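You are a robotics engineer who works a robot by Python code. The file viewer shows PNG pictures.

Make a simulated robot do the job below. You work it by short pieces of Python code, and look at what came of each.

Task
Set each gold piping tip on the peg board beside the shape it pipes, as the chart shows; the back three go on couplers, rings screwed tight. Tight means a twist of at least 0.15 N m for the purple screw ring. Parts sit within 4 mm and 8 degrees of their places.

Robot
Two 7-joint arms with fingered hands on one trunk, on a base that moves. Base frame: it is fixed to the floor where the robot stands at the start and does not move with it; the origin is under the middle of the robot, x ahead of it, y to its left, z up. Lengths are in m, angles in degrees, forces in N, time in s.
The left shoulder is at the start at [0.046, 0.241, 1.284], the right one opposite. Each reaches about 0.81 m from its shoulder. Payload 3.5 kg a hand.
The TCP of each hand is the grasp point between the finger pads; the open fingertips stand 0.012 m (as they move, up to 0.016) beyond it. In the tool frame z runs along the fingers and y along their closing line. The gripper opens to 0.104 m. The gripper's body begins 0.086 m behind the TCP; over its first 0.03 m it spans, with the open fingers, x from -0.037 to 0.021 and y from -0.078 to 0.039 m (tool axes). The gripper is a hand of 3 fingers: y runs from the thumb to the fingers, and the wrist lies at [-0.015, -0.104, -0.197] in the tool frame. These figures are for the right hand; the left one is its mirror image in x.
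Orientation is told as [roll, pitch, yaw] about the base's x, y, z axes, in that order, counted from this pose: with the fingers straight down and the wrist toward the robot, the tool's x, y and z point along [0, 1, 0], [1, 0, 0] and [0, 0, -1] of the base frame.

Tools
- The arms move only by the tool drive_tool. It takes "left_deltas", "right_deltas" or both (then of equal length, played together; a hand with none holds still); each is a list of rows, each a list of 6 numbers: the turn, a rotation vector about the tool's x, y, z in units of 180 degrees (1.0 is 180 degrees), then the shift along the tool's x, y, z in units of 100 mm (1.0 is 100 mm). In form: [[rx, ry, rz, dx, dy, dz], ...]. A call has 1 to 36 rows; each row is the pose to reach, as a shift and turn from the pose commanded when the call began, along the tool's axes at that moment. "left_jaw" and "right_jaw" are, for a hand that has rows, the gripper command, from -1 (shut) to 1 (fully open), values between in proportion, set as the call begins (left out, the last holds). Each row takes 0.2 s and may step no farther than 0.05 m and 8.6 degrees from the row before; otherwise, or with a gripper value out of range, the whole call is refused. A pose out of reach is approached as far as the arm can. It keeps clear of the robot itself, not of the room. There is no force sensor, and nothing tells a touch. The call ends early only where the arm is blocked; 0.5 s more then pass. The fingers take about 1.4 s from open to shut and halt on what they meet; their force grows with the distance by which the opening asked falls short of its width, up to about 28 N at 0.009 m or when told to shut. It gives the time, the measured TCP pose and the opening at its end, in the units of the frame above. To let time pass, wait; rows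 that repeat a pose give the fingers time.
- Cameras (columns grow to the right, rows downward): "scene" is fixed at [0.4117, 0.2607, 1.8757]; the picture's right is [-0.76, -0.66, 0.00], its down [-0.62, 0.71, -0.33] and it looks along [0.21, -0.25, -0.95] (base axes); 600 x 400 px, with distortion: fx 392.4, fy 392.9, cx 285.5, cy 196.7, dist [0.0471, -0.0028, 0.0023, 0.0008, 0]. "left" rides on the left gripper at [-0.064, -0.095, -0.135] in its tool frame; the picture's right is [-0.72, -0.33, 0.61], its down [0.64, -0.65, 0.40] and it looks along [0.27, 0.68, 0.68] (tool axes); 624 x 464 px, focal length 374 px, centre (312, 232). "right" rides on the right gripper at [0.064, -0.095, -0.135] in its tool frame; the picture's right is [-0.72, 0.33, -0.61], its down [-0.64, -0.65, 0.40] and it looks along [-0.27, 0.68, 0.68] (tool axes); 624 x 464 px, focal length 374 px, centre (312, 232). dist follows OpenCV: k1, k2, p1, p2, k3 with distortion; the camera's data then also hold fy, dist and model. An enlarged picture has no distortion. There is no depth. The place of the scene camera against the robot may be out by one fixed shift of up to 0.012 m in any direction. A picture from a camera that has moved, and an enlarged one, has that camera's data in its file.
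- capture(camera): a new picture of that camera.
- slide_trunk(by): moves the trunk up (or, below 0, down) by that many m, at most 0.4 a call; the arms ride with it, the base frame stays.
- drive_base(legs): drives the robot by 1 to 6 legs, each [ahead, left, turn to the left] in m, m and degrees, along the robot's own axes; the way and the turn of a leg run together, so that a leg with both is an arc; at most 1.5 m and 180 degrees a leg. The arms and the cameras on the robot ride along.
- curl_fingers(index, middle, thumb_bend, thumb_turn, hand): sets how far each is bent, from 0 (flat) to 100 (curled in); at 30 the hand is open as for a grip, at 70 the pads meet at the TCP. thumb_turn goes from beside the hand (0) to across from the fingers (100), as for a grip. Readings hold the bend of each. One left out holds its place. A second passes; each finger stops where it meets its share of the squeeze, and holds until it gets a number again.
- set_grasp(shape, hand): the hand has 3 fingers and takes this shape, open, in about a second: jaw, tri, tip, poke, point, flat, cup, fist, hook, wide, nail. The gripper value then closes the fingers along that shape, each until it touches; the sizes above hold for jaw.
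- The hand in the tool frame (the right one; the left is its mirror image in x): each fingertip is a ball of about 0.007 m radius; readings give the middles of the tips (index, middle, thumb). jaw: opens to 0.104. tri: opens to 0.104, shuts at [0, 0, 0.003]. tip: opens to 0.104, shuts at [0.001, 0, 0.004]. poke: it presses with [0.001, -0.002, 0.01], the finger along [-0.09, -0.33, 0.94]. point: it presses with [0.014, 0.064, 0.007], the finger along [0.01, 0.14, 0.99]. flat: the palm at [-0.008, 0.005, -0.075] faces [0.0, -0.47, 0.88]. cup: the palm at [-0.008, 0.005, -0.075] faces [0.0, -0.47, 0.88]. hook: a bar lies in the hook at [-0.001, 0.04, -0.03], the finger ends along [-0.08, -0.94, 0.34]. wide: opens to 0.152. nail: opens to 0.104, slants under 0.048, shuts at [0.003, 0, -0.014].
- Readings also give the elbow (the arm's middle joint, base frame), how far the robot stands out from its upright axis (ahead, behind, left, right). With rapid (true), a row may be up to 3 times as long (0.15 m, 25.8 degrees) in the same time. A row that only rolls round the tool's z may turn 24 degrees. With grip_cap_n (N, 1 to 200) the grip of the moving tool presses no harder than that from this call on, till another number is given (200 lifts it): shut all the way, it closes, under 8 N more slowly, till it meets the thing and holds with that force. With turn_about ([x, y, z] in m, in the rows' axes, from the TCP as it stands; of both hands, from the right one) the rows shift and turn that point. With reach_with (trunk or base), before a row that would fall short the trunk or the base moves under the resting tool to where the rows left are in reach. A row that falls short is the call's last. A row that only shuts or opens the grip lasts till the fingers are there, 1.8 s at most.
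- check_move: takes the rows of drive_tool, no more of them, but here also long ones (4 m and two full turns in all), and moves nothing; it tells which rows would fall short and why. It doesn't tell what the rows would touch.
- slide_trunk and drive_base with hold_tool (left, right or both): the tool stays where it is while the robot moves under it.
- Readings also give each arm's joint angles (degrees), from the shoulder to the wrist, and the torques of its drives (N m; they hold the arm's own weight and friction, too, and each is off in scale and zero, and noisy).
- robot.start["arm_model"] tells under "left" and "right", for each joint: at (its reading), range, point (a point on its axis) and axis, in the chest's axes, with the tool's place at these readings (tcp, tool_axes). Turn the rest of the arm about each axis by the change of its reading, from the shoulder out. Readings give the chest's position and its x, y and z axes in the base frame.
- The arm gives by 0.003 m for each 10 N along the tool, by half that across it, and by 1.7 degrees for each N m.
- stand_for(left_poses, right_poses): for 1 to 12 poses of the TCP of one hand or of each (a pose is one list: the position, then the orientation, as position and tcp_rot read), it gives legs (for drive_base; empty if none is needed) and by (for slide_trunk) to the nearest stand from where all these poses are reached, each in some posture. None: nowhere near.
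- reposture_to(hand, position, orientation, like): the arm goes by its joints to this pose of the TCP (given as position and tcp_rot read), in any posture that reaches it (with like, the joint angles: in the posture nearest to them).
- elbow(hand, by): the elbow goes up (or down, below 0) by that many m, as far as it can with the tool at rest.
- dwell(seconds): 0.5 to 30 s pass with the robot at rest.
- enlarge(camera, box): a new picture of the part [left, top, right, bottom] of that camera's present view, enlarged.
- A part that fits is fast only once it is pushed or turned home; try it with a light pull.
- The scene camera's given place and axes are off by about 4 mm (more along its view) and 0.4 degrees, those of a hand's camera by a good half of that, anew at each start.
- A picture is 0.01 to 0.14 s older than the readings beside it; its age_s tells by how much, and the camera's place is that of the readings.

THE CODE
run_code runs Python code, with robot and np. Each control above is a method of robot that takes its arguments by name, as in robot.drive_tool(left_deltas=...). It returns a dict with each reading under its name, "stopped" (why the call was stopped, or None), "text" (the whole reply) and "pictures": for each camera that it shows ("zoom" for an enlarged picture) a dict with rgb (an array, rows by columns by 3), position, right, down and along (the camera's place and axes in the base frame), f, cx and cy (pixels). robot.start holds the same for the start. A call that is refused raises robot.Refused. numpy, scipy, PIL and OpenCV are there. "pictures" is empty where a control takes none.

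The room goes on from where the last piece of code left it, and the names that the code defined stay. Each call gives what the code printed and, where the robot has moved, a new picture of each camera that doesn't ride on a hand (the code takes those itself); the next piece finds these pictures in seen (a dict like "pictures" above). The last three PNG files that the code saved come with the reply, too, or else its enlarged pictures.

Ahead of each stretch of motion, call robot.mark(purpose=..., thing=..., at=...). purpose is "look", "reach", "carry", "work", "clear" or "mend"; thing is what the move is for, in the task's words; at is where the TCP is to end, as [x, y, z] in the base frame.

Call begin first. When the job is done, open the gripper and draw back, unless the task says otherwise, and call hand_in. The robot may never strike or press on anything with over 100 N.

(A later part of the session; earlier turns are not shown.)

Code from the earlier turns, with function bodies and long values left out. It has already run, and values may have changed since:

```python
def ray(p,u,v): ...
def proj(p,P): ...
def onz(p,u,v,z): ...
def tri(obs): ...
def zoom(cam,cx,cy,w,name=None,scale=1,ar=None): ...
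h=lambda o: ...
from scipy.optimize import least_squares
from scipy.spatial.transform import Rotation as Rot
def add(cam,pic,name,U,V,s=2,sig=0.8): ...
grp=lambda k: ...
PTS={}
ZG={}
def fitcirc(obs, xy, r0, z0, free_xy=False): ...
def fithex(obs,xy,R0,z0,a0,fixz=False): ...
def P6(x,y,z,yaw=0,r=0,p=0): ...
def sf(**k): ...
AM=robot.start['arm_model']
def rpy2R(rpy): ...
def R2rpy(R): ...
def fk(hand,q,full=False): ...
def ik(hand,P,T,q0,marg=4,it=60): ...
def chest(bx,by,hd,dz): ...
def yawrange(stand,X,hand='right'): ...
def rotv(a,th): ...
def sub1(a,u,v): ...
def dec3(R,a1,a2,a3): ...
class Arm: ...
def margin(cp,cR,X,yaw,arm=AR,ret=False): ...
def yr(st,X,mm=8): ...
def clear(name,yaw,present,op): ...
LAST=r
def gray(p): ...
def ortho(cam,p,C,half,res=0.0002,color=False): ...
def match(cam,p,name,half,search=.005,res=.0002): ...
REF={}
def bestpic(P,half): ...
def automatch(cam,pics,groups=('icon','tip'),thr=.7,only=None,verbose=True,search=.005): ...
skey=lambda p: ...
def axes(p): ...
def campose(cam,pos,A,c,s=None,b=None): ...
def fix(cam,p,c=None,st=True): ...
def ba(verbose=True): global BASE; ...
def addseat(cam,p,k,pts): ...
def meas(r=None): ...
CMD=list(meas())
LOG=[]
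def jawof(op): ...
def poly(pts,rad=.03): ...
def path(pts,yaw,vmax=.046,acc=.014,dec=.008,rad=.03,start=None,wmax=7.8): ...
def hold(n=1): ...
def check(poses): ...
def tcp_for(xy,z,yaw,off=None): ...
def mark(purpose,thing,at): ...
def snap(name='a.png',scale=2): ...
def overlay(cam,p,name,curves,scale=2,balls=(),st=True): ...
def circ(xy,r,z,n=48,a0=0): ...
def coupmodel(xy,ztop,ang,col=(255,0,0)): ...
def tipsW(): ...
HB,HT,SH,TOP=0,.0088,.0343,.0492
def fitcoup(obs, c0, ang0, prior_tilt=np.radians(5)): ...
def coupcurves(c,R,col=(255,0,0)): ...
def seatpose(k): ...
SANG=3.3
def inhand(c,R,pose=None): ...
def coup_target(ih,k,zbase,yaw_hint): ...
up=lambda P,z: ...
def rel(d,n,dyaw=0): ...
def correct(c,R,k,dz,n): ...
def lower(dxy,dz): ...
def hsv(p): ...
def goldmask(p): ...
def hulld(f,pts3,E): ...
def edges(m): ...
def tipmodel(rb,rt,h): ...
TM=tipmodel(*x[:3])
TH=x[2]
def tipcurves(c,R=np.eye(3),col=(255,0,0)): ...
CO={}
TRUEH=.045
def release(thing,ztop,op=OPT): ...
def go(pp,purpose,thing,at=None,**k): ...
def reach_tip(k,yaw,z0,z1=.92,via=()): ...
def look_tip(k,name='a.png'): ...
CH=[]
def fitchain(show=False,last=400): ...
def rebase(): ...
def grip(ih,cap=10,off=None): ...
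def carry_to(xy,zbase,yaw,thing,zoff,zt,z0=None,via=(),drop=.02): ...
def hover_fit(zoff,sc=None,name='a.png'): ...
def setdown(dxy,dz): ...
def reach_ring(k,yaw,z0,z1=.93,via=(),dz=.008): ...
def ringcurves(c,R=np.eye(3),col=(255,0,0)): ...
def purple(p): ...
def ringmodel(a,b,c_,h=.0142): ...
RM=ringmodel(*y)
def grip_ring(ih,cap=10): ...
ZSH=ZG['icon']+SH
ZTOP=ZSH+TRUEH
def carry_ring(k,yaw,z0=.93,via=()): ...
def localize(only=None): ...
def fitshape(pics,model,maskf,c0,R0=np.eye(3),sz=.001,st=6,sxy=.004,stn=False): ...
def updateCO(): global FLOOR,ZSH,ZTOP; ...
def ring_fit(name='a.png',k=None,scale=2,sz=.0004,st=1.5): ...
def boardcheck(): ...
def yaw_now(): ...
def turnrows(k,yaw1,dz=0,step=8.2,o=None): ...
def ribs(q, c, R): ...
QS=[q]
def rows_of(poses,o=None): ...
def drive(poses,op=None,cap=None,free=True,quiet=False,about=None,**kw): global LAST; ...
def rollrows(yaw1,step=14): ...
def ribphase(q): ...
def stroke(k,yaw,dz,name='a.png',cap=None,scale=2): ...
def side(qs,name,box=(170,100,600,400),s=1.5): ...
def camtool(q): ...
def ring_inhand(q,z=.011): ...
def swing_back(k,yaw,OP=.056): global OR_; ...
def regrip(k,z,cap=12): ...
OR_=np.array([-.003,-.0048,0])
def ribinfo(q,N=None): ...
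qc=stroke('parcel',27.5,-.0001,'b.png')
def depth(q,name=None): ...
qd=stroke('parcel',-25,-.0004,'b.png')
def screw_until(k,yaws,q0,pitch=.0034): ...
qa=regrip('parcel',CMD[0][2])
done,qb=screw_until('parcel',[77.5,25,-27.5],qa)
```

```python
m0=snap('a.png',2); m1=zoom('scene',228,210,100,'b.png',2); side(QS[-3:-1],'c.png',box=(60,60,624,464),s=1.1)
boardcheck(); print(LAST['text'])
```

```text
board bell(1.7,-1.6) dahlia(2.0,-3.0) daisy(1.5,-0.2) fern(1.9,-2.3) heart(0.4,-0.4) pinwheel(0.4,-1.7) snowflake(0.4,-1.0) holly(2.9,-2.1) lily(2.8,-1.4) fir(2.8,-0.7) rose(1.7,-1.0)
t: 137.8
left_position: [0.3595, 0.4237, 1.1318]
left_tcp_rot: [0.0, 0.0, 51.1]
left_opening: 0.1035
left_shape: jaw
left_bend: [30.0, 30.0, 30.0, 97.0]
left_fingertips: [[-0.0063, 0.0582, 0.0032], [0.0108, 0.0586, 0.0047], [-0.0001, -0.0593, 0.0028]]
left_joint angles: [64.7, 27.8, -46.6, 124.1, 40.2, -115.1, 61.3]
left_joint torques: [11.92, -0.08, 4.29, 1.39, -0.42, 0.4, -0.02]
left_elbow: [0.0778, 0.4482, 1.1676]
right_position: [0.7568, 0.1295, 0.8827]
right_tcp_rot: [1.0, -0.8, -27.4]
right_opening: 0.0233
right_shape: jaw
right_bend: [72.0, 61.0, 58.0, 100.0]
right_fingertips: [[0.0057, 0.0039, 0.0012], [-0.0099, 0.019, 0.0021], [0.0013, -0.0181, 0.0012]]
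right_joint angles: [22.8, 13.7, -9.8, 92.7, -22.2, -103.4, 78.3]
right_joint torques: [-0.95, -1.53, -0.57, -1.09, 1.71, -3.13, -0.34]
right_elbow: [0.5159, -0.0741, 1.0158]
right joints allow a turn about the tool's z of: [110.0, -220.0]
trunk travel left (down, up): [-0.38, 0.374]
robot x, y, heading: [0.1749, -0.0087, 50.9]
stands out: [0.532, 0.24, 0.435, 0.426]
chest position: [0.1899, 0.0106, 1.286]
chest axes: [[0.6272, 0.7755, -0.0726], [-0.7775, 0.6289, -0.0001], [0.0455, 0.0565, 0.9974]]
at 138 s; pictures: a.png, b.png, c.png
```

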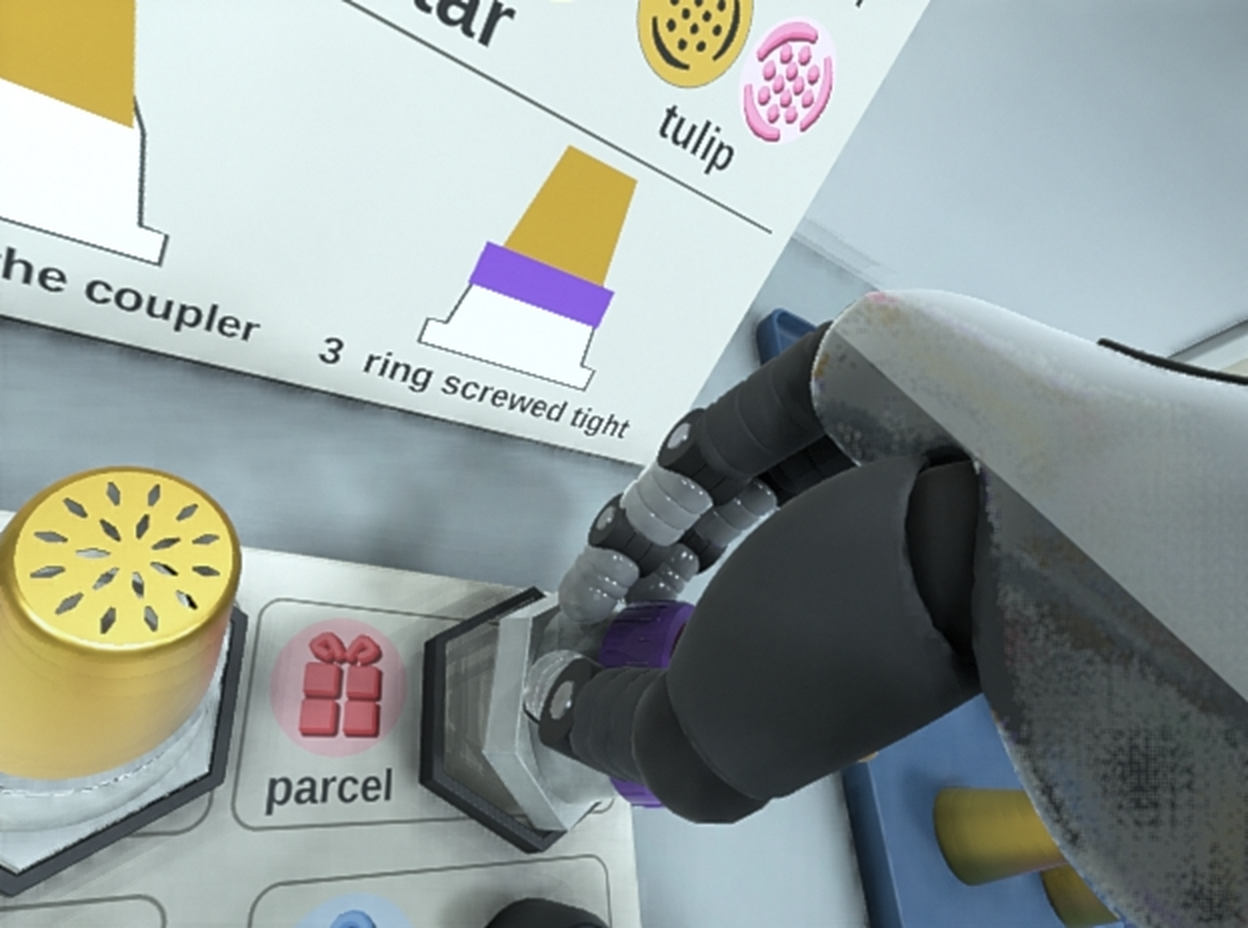

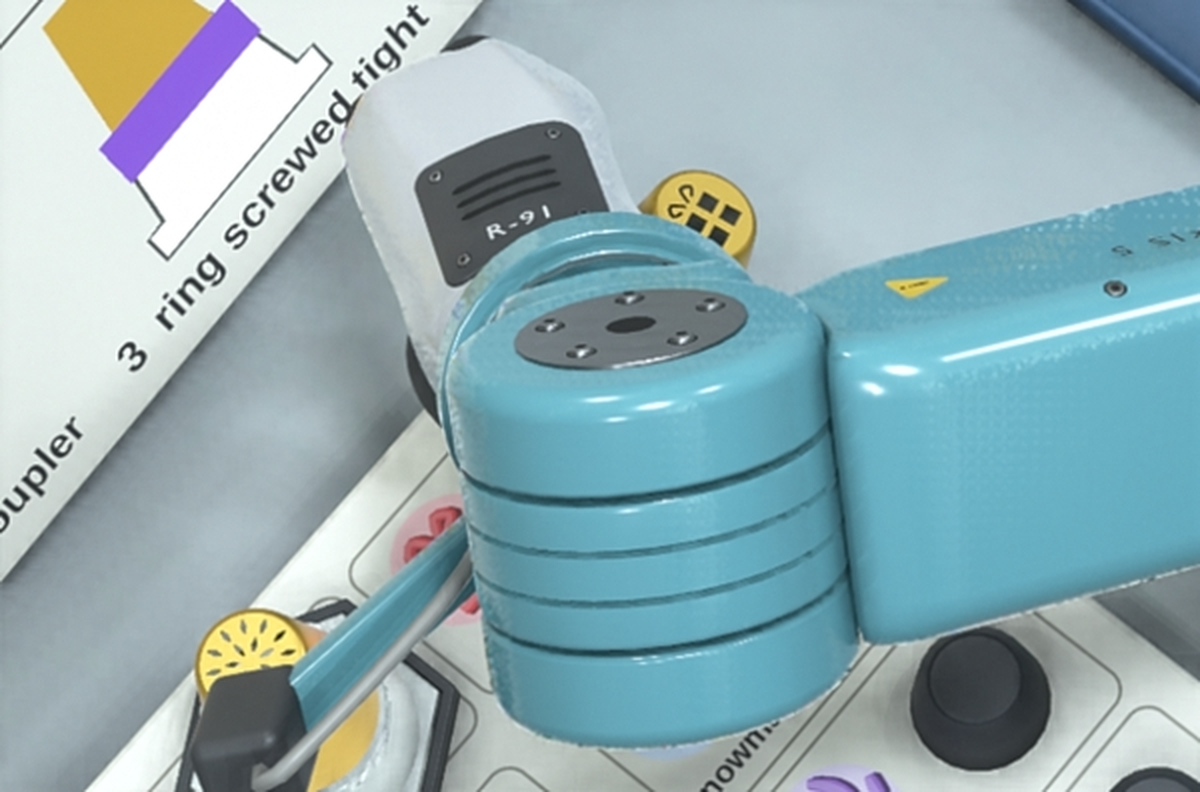

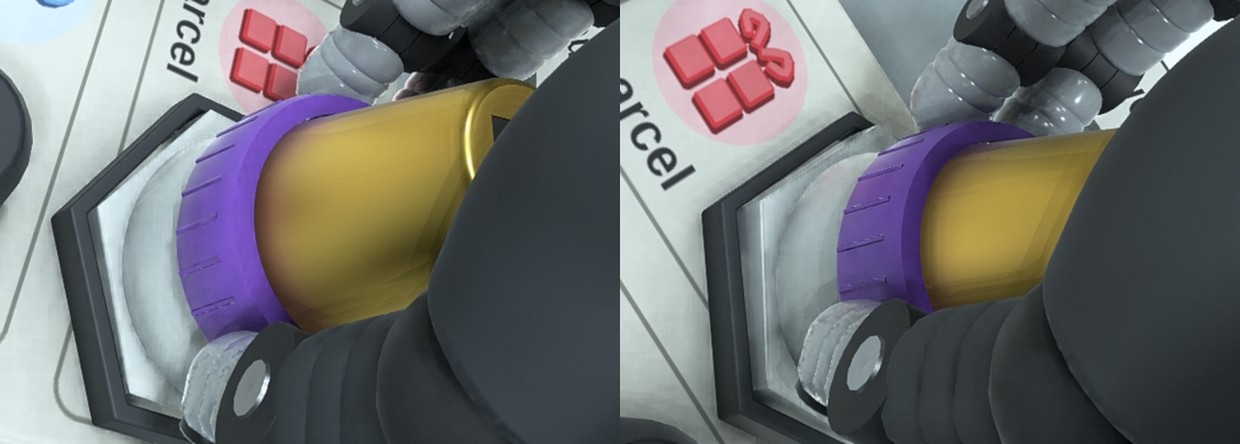

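```python
qm=QS[-1]
# board's new pose
def boardpose(show=True):
    A=[];B=[]
    for p in (zoom('scene',235,290,150),zoom('scene',215,250,130)):
        for n in REF:
            if n.startswith('icon'):
                m=match('scene',p,n,.0105,.012)
                if m is not None and m[1]>.85: A.append(PTS[n][:2]);B.append(PTS[n][:2]+m[2][:2])
    A,B=np.array(A),np.array(B); a,b=A.mean(0),B.mean(0); H=(A-a).T@(B-b); th=np.arctan2(H[0,1]-H[1,0],H[0,0]+H[1,1])
    Rz=rotv([0,0,1.],th)[:2,:2]
    if show: print('board turn',np.degrees(th).round(2),'shift',(b-a)*1e3,'n',len(A),'res',np.abs((A-a)@Rz.T+b-B).max()*1e3)
    return th,a,b
BP=boardpose()
def onboard(P):
    th,a,b=BP; P=np.array(P,float); P[:2]=rotv([0,0,1.],th)[:2,:2]@(P[:2]-a)+b; return P
sp=onboard(seatpose('parcel')); SA=SANG+np.degrees(BP[0]); print(sp,SA)
fm,fs=fix('right',qm,st=False),fix('scene',m1)
# camera offset from seat corners
for U,V in [(556,378),(330,508)]: print(onz(fm,U/2,V/2,ZG['seat'])-sp)
def fitasm(x0):
    def pose(x): return x[:3],Rot.from_rotvec([x[3],x[4],0]).as_matrix()@rotv([0,0,1.],x[5])
    def res(x):
        c,R=pose(x); hb=circ([0,0],.0292,0,6)@R.T+c; ht=circ([0,0],.0292,HT,6)@R.T+c
        r=[(proj(fm,hb[1])*2-[468,463])/4,(proj(fm,hb[2])*2-[423,803])/4,(proj(fm,ht[1])*2-[551,457])/4,(proj(fm,ht[2])*2-[511,805])/4,(proj(fs,c+R[:,2]*(SH+TRUEH))*2-[701,217])/2]
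        return np.concatenate(r)
    s=least_squares(res,x0,x_scale=[1e-3]*3+[.03]*3); print(s.x[:3]-sp,np.degrees(s.x[3:]),s.fun.round(1)); return pose(s.x)
cM,RMm=fitasm(np.r_[sp+[0,-.003,.005],np.radians([30,0,3])])
print('hex bottom',((circ([0,0],.0292,0,6)@RMm.T+cM-sp)*1e3).round(1))
print('fingertips rel seat',[((t-sp)*1e3).round(1) for t in tipsW()])
for t in tipsW():
    u=RMm.T@(t-cM); print('in assembly frame r,z,az',np.hypot(*u[:2]).round(4),u[2].round(4),np.degrees(np.arctan2(u[1],u[0])).round(0))
def asmcurves(c,R): return coupcurves(c,R)[2:]+ringcurves(c+R[:,2]*(SH-.0082),R,(255,255,0))+[(circ([0,0],.012,SH+TRUEH-.001)@R.T+c,(255,0,0))]
sc=[(circ(sp,.0332,sp[2],6,SA),(0,255,0))]
overlay('right',qm,'a.png',asmcurves(cM,RMm)+sc,st=False,balls=[(t,.007) for t in tipsW()]); overlay('scene',m1,'b.png',asmcurves(cM,RMm)+sc,balls=[(t,.007) for t in tipsW()])
```

```text
board turn -0.72 shift [ 1.6573 -1.6362] n 17 res 0.17109933068315542
[0.745  0.1227 0.8489] 2.575244961670962
[0.0324 0.0035 0.    ]
[0.0149 0.0283 0.    ]
[ 0.0017 -0.0001  0.0028] [25.3033 -8.2193 -0.8967] [ 0.4 -0.2  0.2  0.1 -0.2 -0.  -0.4  0.2 -0.  -0.2]
hex bottom [[ 30.6  -1.5   6.6]
 [ 15.8  22.1  15.5]
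 [-13.1  23.4  11.7]
 [-27.2   1.2  -1.1]
 [-12.3 -22.3 -10. ]
 [ 16.6 -23.6  -6.1]]
fingertips rel seat [array([17.9, 10.1, 32.7]), array([ 24.2, -10.7,  31.8]), array([-3.6, 16.3, 32.3])]
in assembly frame r,z,az 0.0293 0.0202 48.0
in assembly frame r,z,az 0.0267 0.0273 5.0
in assembly frame r,z,az 0.0277 0.0202 94.0
at 138 s; pictures: a.png, b.png
```

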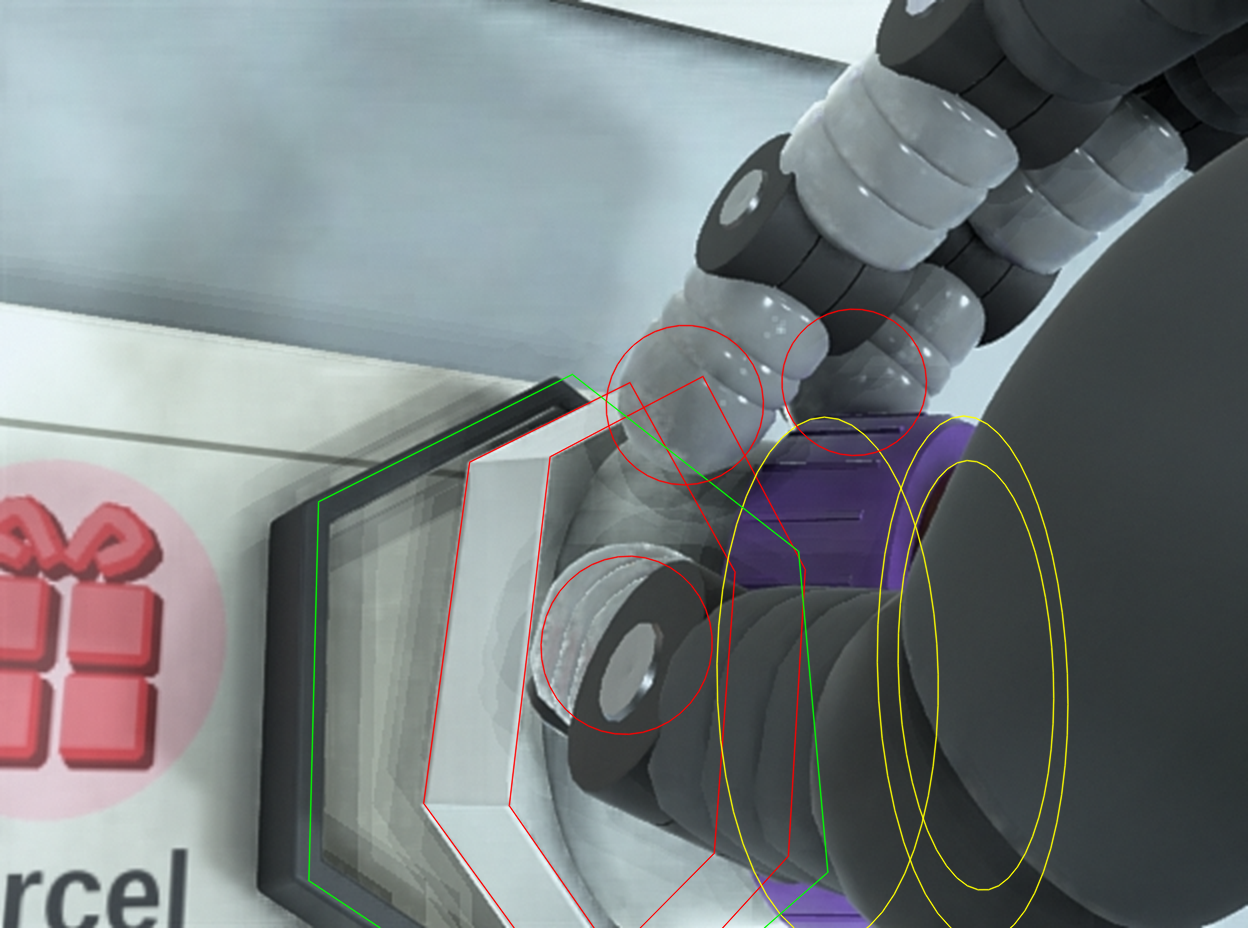

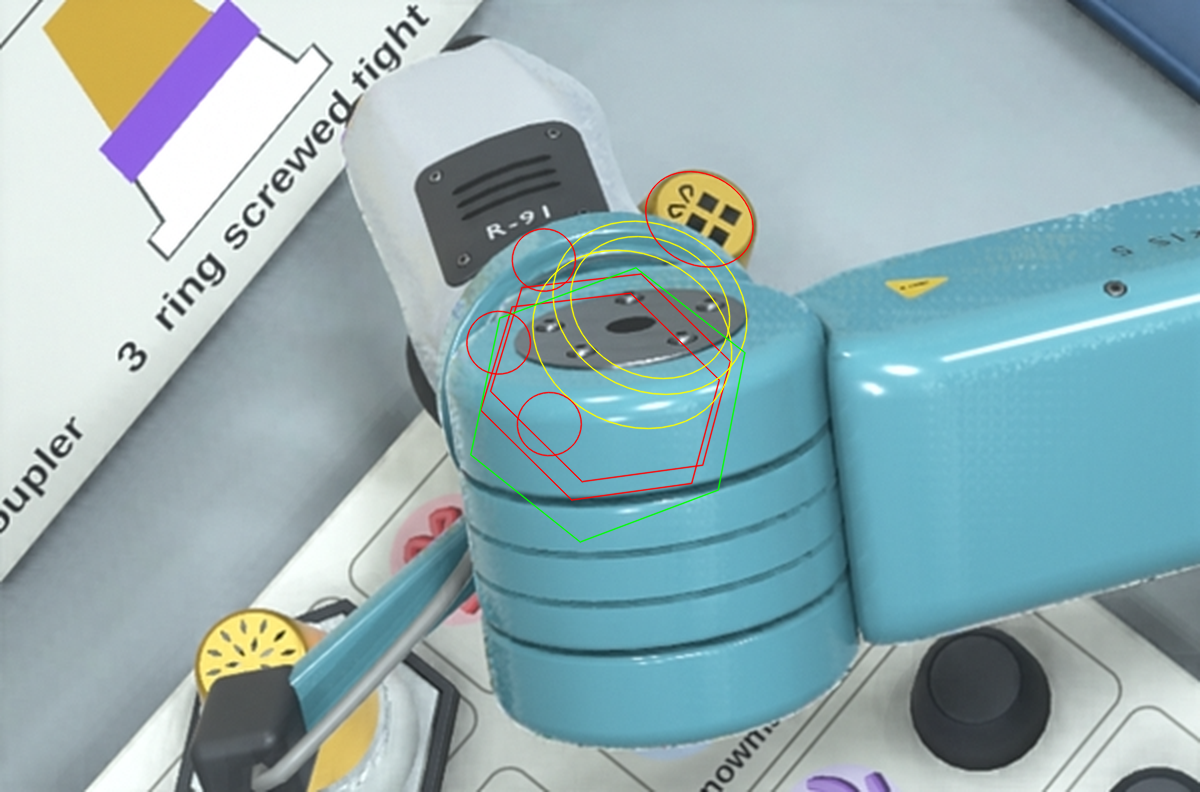

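```python
Pm,Tm=meas(); T=CMD[1]; g=np.r_[sp[:2]-(T@OR_)[:2],.886]
mark('mend','parcel piping tip on its coupler',g)
P1=Pm+[0,0,.002]
pp=[(P1,T),(P1+[0,0,.001],T),(P1+[0,0,.0013],T),(P1+[0,0,.0013],T)]+[(P1+[0,0,.0013]+(g-P1-[0,0,.0013])*u,T) for u in (.3,.7,1,1)]
r=drive(pp,op=.074,free=True); print(r['right_joint torques'])
q=zoom('right',280,310,300,'a.png',2); m1=zoom('scene',228,210,100,'b.png',1.5)
```

```text
t=139.7 n=8 pos=[0.7511 0.1225 0.8861] rot=[0.0, 0.0, -27.5] err=[ 0.5 -0.7  0.1] [-0. -0.  0.] open=0.0726 q=[22.2, 14.0, -9.1, 94.7, -21.5, -105.5, 76.9]
[9.33, 2.6, 1.14, 4.8, -0.47, 0.13, 0.02]
at 140 s; pictures: scene, a.png, b.png
```

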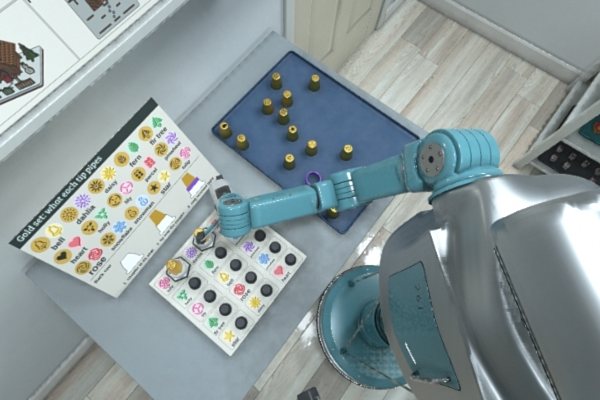

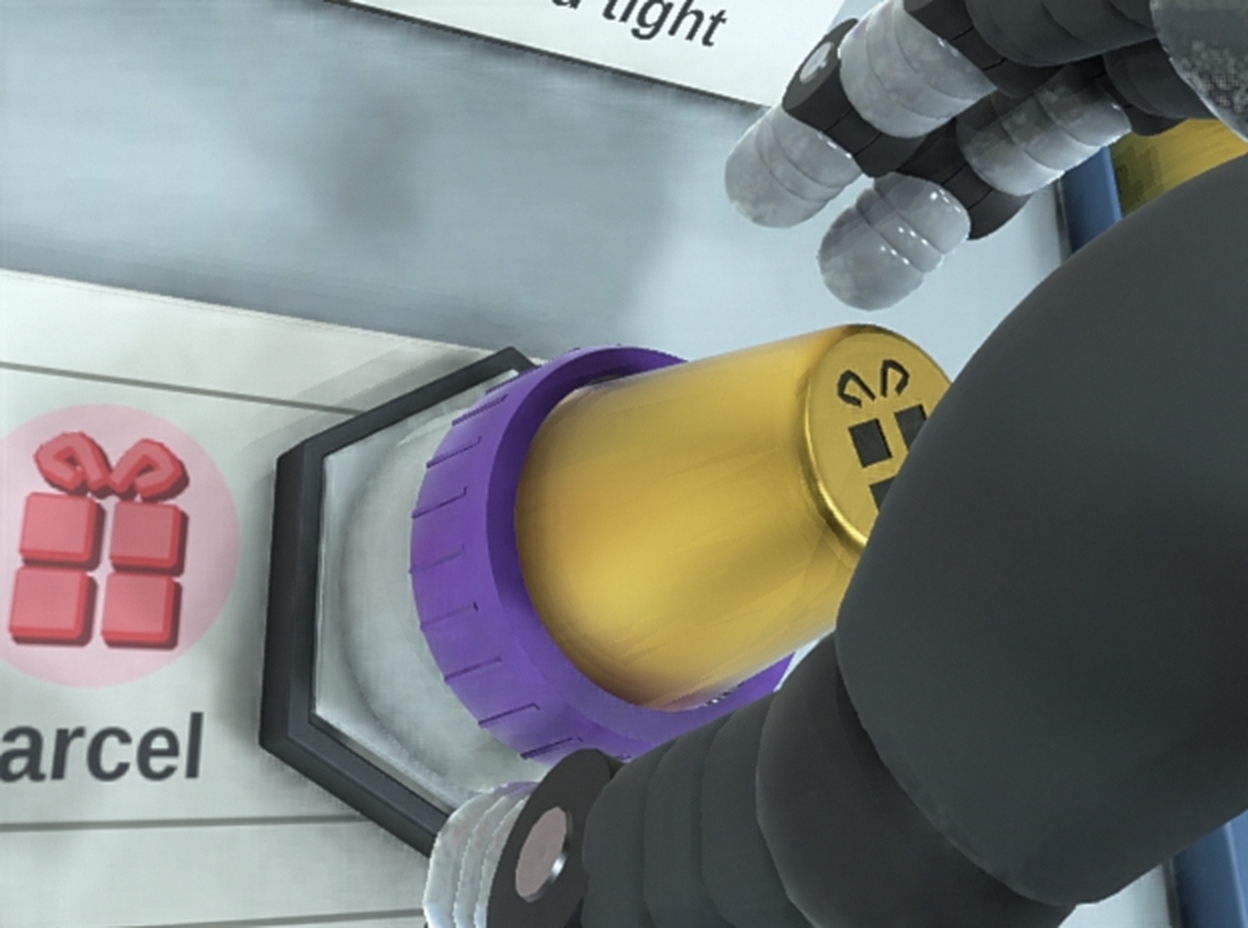

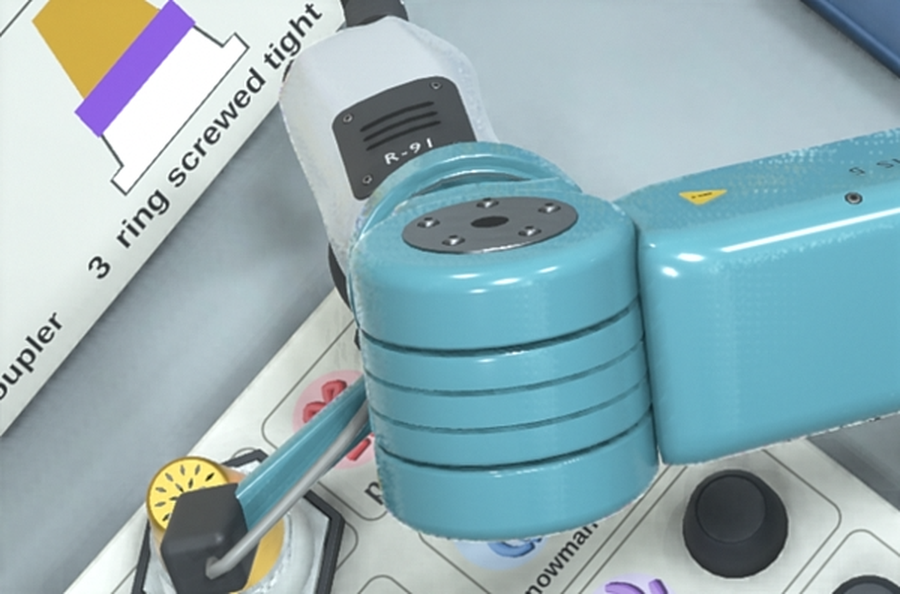

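```python
def jac(r,about):
    cp,cR=np.array(r['chest position']),np.array(r['chest axes']).T
    P,T,ax,pt=fk('right',r['right_joint angles'],True); Pw=cp+cR@P; ax=ax@cR.T; pt=pt@cR.T+cp+(meas(r)[0]-Pw)
    return np.r_[np.cross(ax,about-pt).T,ax.T],ax,pt,cR@T
# gravity model from free readings: per joint linear regression on link first moments
def gfeat(r):
    q=r['right_joint angles']; cR=np.array(r['chest axes']).T; g=cR.T@[0,0,-9.81]; m=AM['right']; R=np.eye(3); t=np.zeros(3); ax=[];pt=[];Rs=[]
    for i in range(7):
        a=R@np.array(m['axis'][i]); a/=np.linalg.norm(a); p=R@np.array(m['point'][i])+t; ax.append(a);pt.append(p)
        Ri=Rot.from_rotvec(a*np.radians(q[i]-m['at'][i])).as_matrix(); R=Ri@R; t=Ri@(t-p)+p; Rs.append(R)
    Y=np.zeros((7,35))
    for j in range(7):
        for l in range(j,7):
            Y[j,4*l]=-ax[j]@np.cross(pt[l]-pt[j],g); Y[j,4*l+1:4*l+4]=-np.cross(g,ax[j])@Rs[l]
        Y[j,28+j]=1
    return Y
freeL=[l[2] for l in LOG if l[2]['right_opening']>.042]+[l[2] for l,c in zip(LOG,CH) if c[4]]+[robot.start]
SIG=np.array([.4,.4,.3,.3,.1,.1,.035])
def fitgrav():
    global GP,GS
    Y=np.array([gfeat(r) for r in freeL]); tau=np.array([r['right_joint torques'] for r in freeL]); GS=np.ones(7)
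    for _ in range(6):
        A=(Y*GS[None,:,None]/SIG[None,:,None]).reshape(-1,35); GP=np.linalg.solve(A.T@A+np.eye(35)*.05,A.T@(tau/SIG).ravel())
        pr=Y@GP; GS=((pr*tau).sum(0)/SIG**2+400)/((pr*pr).sum(0)/SIG**2+400)
    e=tau-(Y@GP)*GS; print('n',len(tau),'res sd',e.std(0).round(3),'scale',GS.round(2)); return e.std(0)
SD=fitgrav()
def wrench(r,about,base=None):
    d=np.array(r['right_joint torques'])/GS-gfeat(r)@GP
    if base is not None: d=d-base
    J=jac(r,about)[0]; A=J.T/SD[:,None]; H=A.T@A+np.diag([1/20**2]*3+[1/.3**2]*2+[1/2**2]); W=np.linalg.solve(H,A.T@(d/SD))
    return W,np.sqrt(np.diag(np.linalg.inv(H)))
for l in LOG[-24:]:
    W,s=wrench(l[2],np.r_[CO['parcel'][:2],.874]); print(l[2]['t'],l[2]['right_tcp_rot'][2],l[2]['right_opening'],'F',W[:3].round(1),'M',W[3:].round(2),'sd',s[5].round(2))
```

```text
n 42 res sd [0.29  0.311 0.133 0.179 0.037 0.048 0.024] scale [1.   0.99 1.   1.01 1.   1.   1.  ]
93.0 129.8 0.0376 F [-0.6 -1.5  0.4] M [ 0.38 -0.13 -0.15] sd 0.1
94.7 129.8 0.0371 F [-0.1  0.1 -0.9] M [ 0.11  0.04 -0.02] sd 0.12
95.9 129.8 0.0366 F [ 0.8 -0.5 -1.9] M [0.14 0.31 0.11] sd 0.12
99.0 50.1 0.0375 F [ 0.6 -3.  -1.8] M [0.31 0.03 0.16] sd 0.07
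101.7 -29.9 0.0367 F [-1.4 -1.8 -3.2] M [-0.01  0.09 -0.08] sd 0.1
103.0 -29.9 0.0569 F [0.2 0.5 0.2] M [-0.07  0.05 -0.03] sd 0.1
106.2 130.1 0.0571 F [ 1.4  0.7 -0.7] M [-0.08  0.46  0.27] sd 0.12
107.5 130.0 0.0384 F [ 1.4 -1.3 -0.7] M [0.05 0.16 0.04] sd 0.12
110.2 50.0 0.0346 F [-2.6 -4.5 -0.1] M [ 0.09 -0.26 -0.21] sd 0.07
112.9 -29.9 0.0343 F [-1.9  0.3 -1.4] M [ 0.03  0.13 -0.06] sd 0.1
114.4 -29.9 0.0572 F [ 0.8  0.5 -0.4] M [-0.09  0.12 -0.05] sd 0.1
117.9 130.0 0.0565 F [-0.5  0.1  0.7] M [-0.17 -0.1   0.01] sd 0.12
118.8 129.9 0.0437 F [ 0.5  1.3 -0.3] M [-0.2   0.18  0.14] sd 0.12
119.5 129.9 0.0396 F [ 0.9 -0.7 -0.4] M [0.19 0.28 0.08] sd 0.12
122.3 50.1 0.0359 F [-1.3 -1.9  0.6] M [ 0.15 -0.22 -0.15] sd 0.07
123.7 27.7 0.0348 F [-0.6 -0.5 -1.4] M [-0.05  0.36  0.1 ] sd 0.07
125.6 -24.7 0.0357 F [-0.7  0.8 -0.2] M [-0.17  0.07 -0.14] sd 0.1
126.8 -24.7 0.0564 F [ 0.7  0.1 -0.5] M [-0.03  0.1   0.01] sd 0.1
130.0 129.8 0.0564 F [-1.3 -1.1 -0. ] M [ 0.2  -0.29 -0.22] sd 0.12
131.5 130.2 0.0363 F [ 0.6 -0.7 -0.2] M [0.2  0.16 0.03] sd 0.12
133.6 77.6 0.0351 F [ 0.5 -2.2 -1.1] M [0.14 0.26 0.15] sd 0.09
135.7 25.5 0.0342 F [ 3.4 -8.9 -2.3] M [-0.   -0.   -0.34] sd 0.08
137.8 -27.4 0.0233 F [-10.7  -5.6 -14.2] M [-0.28  0.14 -0.46] sd 0.1
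139.7 -27.5 0.0726 F [-0.6 -1.2  0.4] M [ 0.18 -0.05  0.12] sd 0.1
at 140 s; pictures: none, as the robot has not moved
```

```python
def twist(r,xy):
    d=np.array(r['right_joint torques'])/GS-gfeat(r)@GP
    J=jac(r,np.r_[xy[:2],.848])[0]; sd=np.maximum(SD*1.15,.03); A=J.T/sd[:,None]; H=A.T@A+np.diag([1/10**2]*3+[1/.06**2]*2+[1/2**2]); W=np.linalg.solve(H,A.T@(d/sd))
    return W,np.sqrt(np.diag(np.linalg.inv(H)))
for l in LOG[-24:]:
    W,s=twist(l[2],CO['parcel']); print(l[2]['t'],l[2]['right_tcp_rot'][2],l[2]['right_opening'],'F',W[:3].round(1),'M',W[3:].round(2),'sd',s[5].round(2))
BP=boardpose()
q=zoom('right',280,310,240); print(depth(q),ribinfo(q,24)[0])
for k in CO: print(k,onboard(CO[k]))
```

```text
93.0 129.8 0.0376 F [-0.  -0.2  0.6] M [ 0.03  0.01 -0.02] sd 0.04
94.7 129.8 0.0371 F [-0.2  0.4 -0.8] M [ 0.01  0.01 -0.  ] sd 0.04
95.9 129.8 0.0366 F [-0.2 -0.3 -1.2] M [0.03 0.03 0.04] sd 0.04
99.0 50.1 0.0375 F [ 0.4 -1.7 -1.5] M [0.04 0.03 0.05] sd 0.05
101.7 -29.9 0.0367 F [-1.5 -1.7 -3.2] M [ 0.01  0.01 -0.09] sd 0.04
103.0 -29.9 0.0569 F [-0.   0.2  0.3] M [-0.    0.    0.01] sd 0.04
106.2 130.1 0.0571 F [-0.3 -0.1  0. ] M [0.01 0.03 0.08] sd 0.04
107.5 130.0 0.0384 F [ 0.7 -1.2 -0.3] M [0.02 0.02 0.  ] sd 0.04
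110.2 50.0 0.0346 F [-1.3 -3.5 -0.4] M [-0.   -0.03 -0.14] sd 0.05
112.9 -29.9 0.0343 F [-2.2  0.3 -1.5] M [ 0.01  0.02 -0.06] sd 0.04
114.4 -29.9 0.0572 F [ 0.3  0.  -0.4] M [-0.    0.02  0.01] sd 0.04
117.9 130.0 0.0565 F [-0.2 -0.4  0.4] M [-0.03 -0.02 -0.  ] sd 0.04
118.8 129.9 0.0437 F [-0.3  0.4 -0.1] M [-0.02  0.    0.01] sd 0.04
119.5 129.9 0.0396 F [-0.  -0.2  0.2] M [0.04 0.03 0.04] sd 0.04
122.3 50.1 0.0359 F [-0.3 -0.9  0.4] M [ 0.   -0.03 -0.1 ] sd 0.05
123.7 27.7 0.0348 F [-1.8 -0.8 -1.3] M [0.02 0.05 0.03] sd 0.04
125.6 -24.7 0.0357 F [-1.   0.  -0.1] M [-0.02 -0.   -0.06] sd 0.04
126.8 -24.7 0.0564 F [ 0.3 -0.1 -0.6] M [0.01 0.02 0.04] sd 0.04
130.0 129.8 0.0564 F [-0.  -0.  -0.4] M [ 0.01 -0.01 -0.05] sd 0.04
131.5 130.2 0.0363 F [ 0.2 -0.1  0.2] M [0.04 0.02 0.03] sd 0.04
133.6 77.6 0.0351 F [-0.4 -1.8 -0.6] M [0.02 0.04 0.01] sd 0.05
135.7 25.5 0.0342 F [ 3.2 -8.1 -2.3] M [ 0.02  0.03 -0.44] sd 0.04
137.8 -27.4 0.0233 F [-10.4  -6.  -13.9] M [-0.03 -0.03 -0.43] sd 0.04
139.7 -27.5 0.0726 F [-0.2 -0.4  0.3] M [0.02 0.   0.03] sd 0.04
board turn -0.73 shift [ 1.6555 -1.6375] n 17 res 0.1719928957719663
(np.float64(10.37), array([-0.1, -0.4])) {'yaw': np.float64(-27.6), 'n': 24, 'rel': np.float64(8.1), 'base': np.float64(10.5), 'amp': np.float64(246.0)}
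parcel [0.7449 0.1229 0.8897]
dahlia [0.74   0.2223 0.8897]
tulip [0.7356 0.3219 0.8897]
at 140 s; pictures: 284_zoom.png, 285_zoom.png, 286_zoom.png
```

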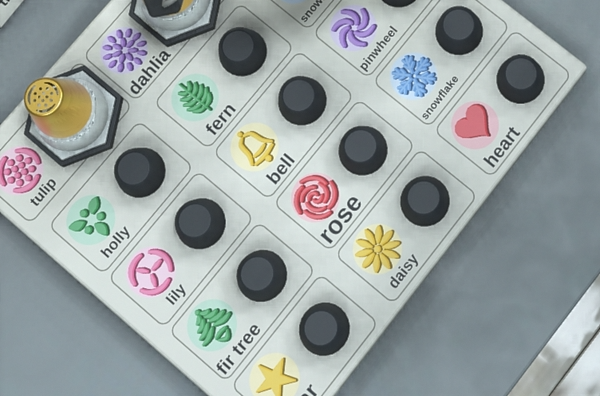

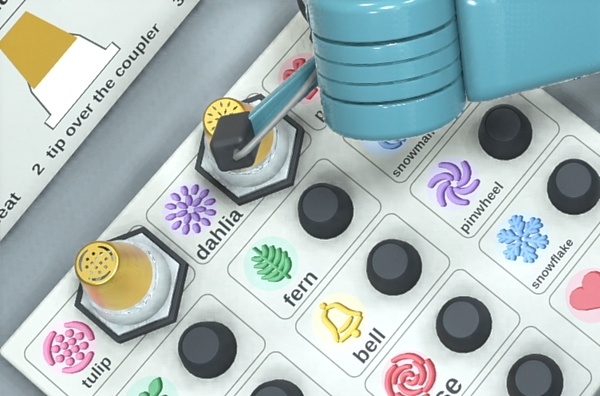

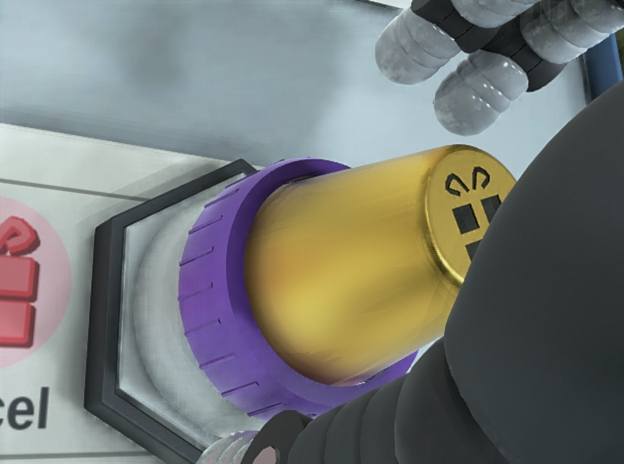

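```python
updateCO(); CO0={k:v.copy() for k,v in CO.items()}; PEG0={n[4:]:PTS[n].copy() for n in PTS if n.startswith('peg')}; SANG0=SANG
def update_board():
    global BP,SANG,PEG
    BP=boardpose(); SANG=SANG0+np.degrees(BP[0])
    for k in CO0: CO[k]=onboard(CO0[k])
    PEG={k:onboard(v) for k,v in PEG0.items()}
update_board()
OFFR=np.array([-.0025,-.0035,0]); ZR=.8385
def look_ring(k):
    q=zoom('right',280,310,240); c,R=fitshape([('right',q)],RM,purple,np.r_[PTS['ring:'+k][:2],ZG['ring']-.0142],sz=.0002,st=.3)
    P,T=camtool(q); ih=T.T@(c-P); print('  in hand',ih); overlay('right',q,'a.png',ringcurves(c,R),st=False,scale=1); return ih
r=reach_ring('ringA',105,.96,z1=.925,dz=.006)
ih=look_ring('ringA')
m1=zoom('scene',205,238,130,'b.png',2)
```

```text
board turn -0.73 shift [ 1.6555 -1.6377] n 17 res 0.17252851599924846
t=144.7 n=24 pos=[ 0.6278 -0.0995  0.8441] rot=[0.0, 0.2, 104.8] err=[-1.   1.5 -0.4] [-0.2 -0.1 -0.2] open=0.0594 q=[-44.4, 42.8, 29.3, 110.8, 87.4, -61.0, -73.1]
  fit c [ 0.6325 -0.1032  0.8268] tilt [-0.2  0.1] n [161] rms 0.19
  in hand [-0.0033 -0.0047  0.0191]
at 145 s; pictures: scene, a.png, b.png
```

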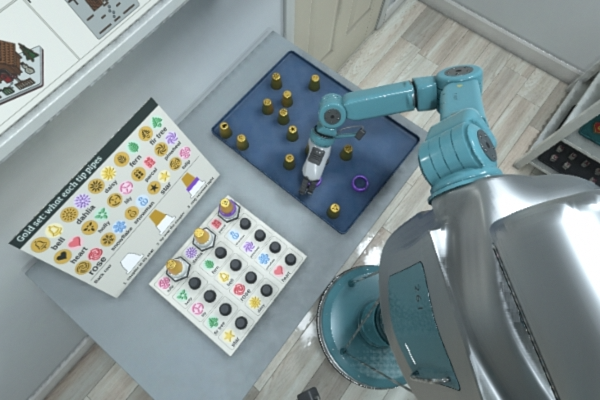

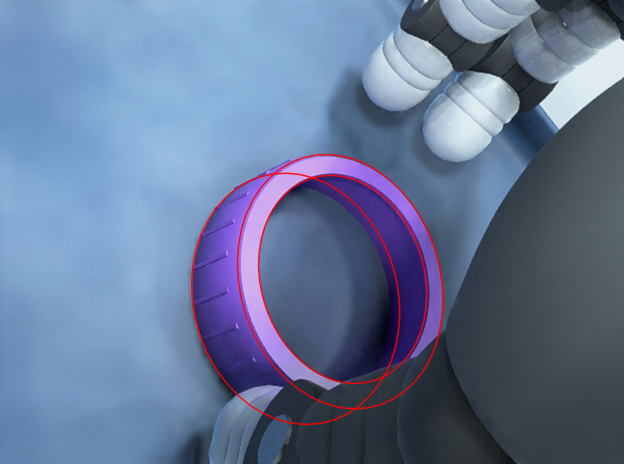

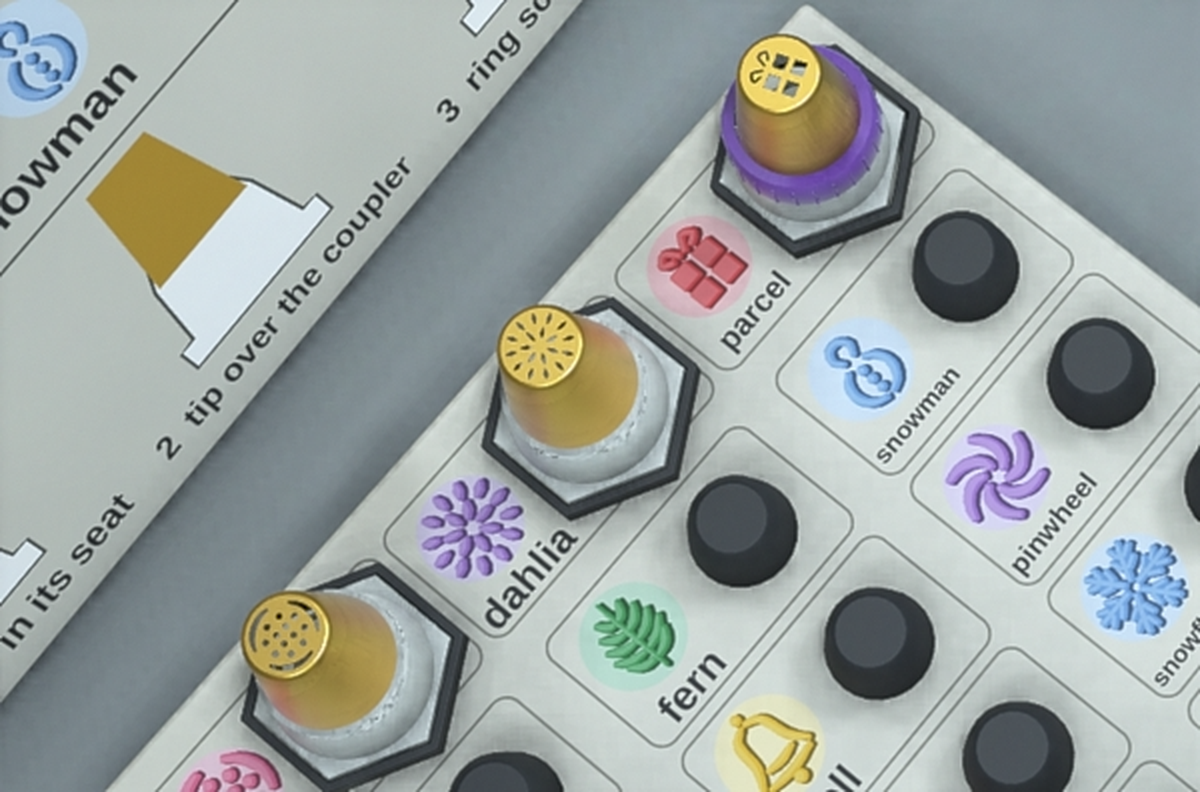

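```python
def grip_ring(ih,cap=10):
    d=CMD[1]@np.r_[(ih-OFFR)[:2],0]*.8; d[2]=.838-CMD[0][2]
    drive(rel(d,2),free=False)
    r=drive(hold(),op=0,cap=cap,free=False); print('  ',r['right_fingertips'],r['right_joint torques']); return r
def local_shift(verbose=True):
    D=[]
    for p in (zoom('right',130,230,260),zoom('right',250,130,300),zoom('right',130,360,260)):
        for n in REF:
            if n.startswith('icon'):
                m=match('right',p,n,.0105,.008)
                if m is not None and m[1]>.92:
                    w=1/(.05+np.linalg.norm(PTS[n][:2]-CMD[0][:2]))**2
                    D.append(np.r_[PTS[n][:2]+m[2][:2]-onboard(PTS[n])[:2],w])
    if not D: return np.zeros(3)
    D=np.array(D); s=(D[:,:2]*D[:,2:]).sum(0)/D[:,2].sum()
    if verbose: print('  local shift',(s*1e3).round(1),'n',len(D))
    return np.r_[s,0]
def ring_fit(k,name='a.png',scale=2,z=.0113):
    s=local_shift(); q=zoom('right',280,310,240); P,T=camtool(q)
    c,R=fitshape([('right',q)],RM,purple,P+T@np.r_[OFFR[:2],z],sz=.0004,st=1.5); ih=T.T@(c-P)
    off=c-s-np.r_[CO[k][:2],ZSH]; print('  in hand',ih,'offset',(off*1e3).round(1)); co=CO[k]+s
    cur=ringcurves(c,R)+[(circ(co,.012,ZTOP-.0015),(0,255,0)),(circ(co,.0204,ZSH),(0,255,0)),(circ(co,.0292,ZG['icon']+HT,6,SANG),(0,255,0))]
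    if name: overlay('right',q,name,cur,scale=scale,st=False)
    return off,ih,q
def carry_ring(k,yaw,z0=.93,via=()):
    g=np.r_[CO[k][:2],ZTOP+.005]-rpy2R([0,0,yaw])@np.r_[-.0028,-.004,.0113]
    return go(path([up(CMD[0],z0),*via,up(g,.965),g],yaw),'carry','purple screw ring',at=up(g,ZSH+.008))
r=grip_ring(ih); assert .032<r['right_opening']<.043
r=carry_ring('dahlia',118,z0=.94); print(r['right_fingertips'])
off,ih,q=ring_fit('dahlia')
```

```text
t=145.4 n=2 pos=[ 0.6302 -0.1026  0.8382] rot=[-0.1, 0.2, 104.8] err=[ 0.6 -0.9  0.2] [-0.2 -0.1 -0.2] open=0.0594 q=[-43.7, 42.6, 28.5, 109.5, 87.5, -60.7, -74.3]
t=146.7 n=1 pos=[ 0.6302 -0.1026  0.8384] rot=[-0.1, 0.3, 104.8] err=[ 0.6 -0.9  0.4] [-0.3 -0.2 -0.2] open=0.0404 q=[-43.7, 42.6, 28.5, 109.5, 87.4, -60.7, -74.2]
   [[0.006, 0.0255, 0.0037], [-0.0105, 0.0258, 0.0044], [0.0007, -0.0293, 0.0031]] [-0.98, 5.92, 3.72, 2.84, 0.57, 0.13, 0.06]
t=150.1 n=14 pos=[0.7356 0.2246 0.9361] rot=[0.0, 0.2, 117.6] err=[-0.   0.1 -0. ] [-0.2 -0.1 -0.4] open=0.0378 q=[46.4, 37.6, -29.6, 69.3, 78.3, -77.7, -59.4]
[[0.0062, 0.0249, 0.0037], [-0.0108, 0.0254, 0.0048], [-0.0004, -0.0271, 0.0024]]
  local shift [ 0.8 -0.2] n 8
  fit c [0.7387 0.224  0.9258] tilt [-2.   0.2] n [158] rms 0.18
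  in hand [-0.0019 -0.0022  0.0115] offset [-2.1  1.9 51. ]
at 150 s; pictures: scene, a.png
```

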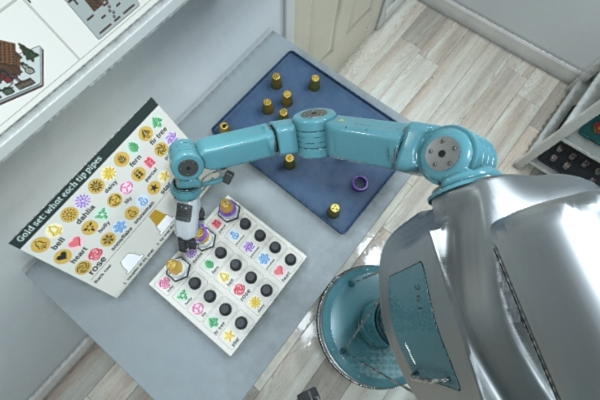

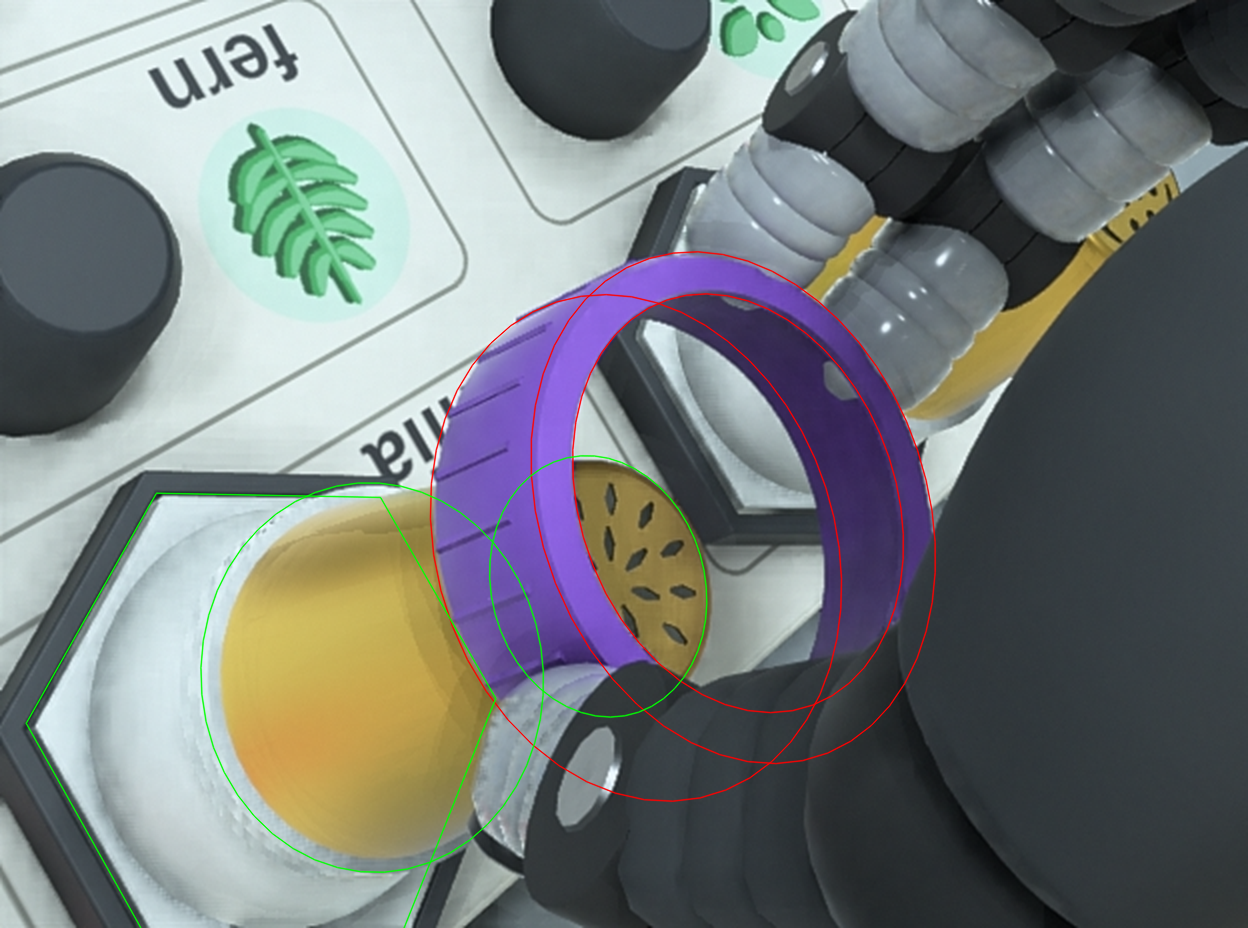

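```python
def ring_down(off,z=.8822):
    P,T=CMD; dz=z-P[2]
    pp=[(P+np.r_[-off[:2]*min(1,u*6),dz*u],T) for u in (.06,.22,.45,.67,.83,.93,.98,1)]
    r=drive(pp,free=False); print('  ',r['right_fingertips'],twist(r,CMD[0])[0].round(2)); return r
r=ring_down(off)
off,ih,q=ring_fit('dahlia'); print(depth(q),ribinfo(q,24)[0])
```

```text
t=151.8 n=8 pos=[0.7385 0.2219 0.8841] rot=[-0.1, 0.2, 117.6] err=[ 0.7 -0.7  1.9] [-0.1 -0.2 -0.4] open=0.0378 q=[44.1, 34.5, -30.0, 61.1, 77.7, -72.9, -67.0]
   [[0.0062, 0.0249, 0.0037], [-0.0108, 0.0254, 0.0048], [-0.0004, -0.0271, 0.0024]] [ 0.26  0.37 -1.68  0.01  0.03  0.07]
  local shift [0.3 1.9] n 5
  fit c [0.7407 0.2235 0.8728] tilt [-1.3  0.4] n [108] rms 0.16
  in hand [-0.002  -0.0022  0.0114] offset [ 0.4 -0.6 -2. ]
(np.float64(3.29), array([ 0.1, -0.5])) {'yaw': np.float64(117.7), 'n': 24, 'rel': np.float64(9.6), 'base': np.float64(7.3), 'amp': np.float64(470.0)}
at 152 s; pictures: scene, a.png
```

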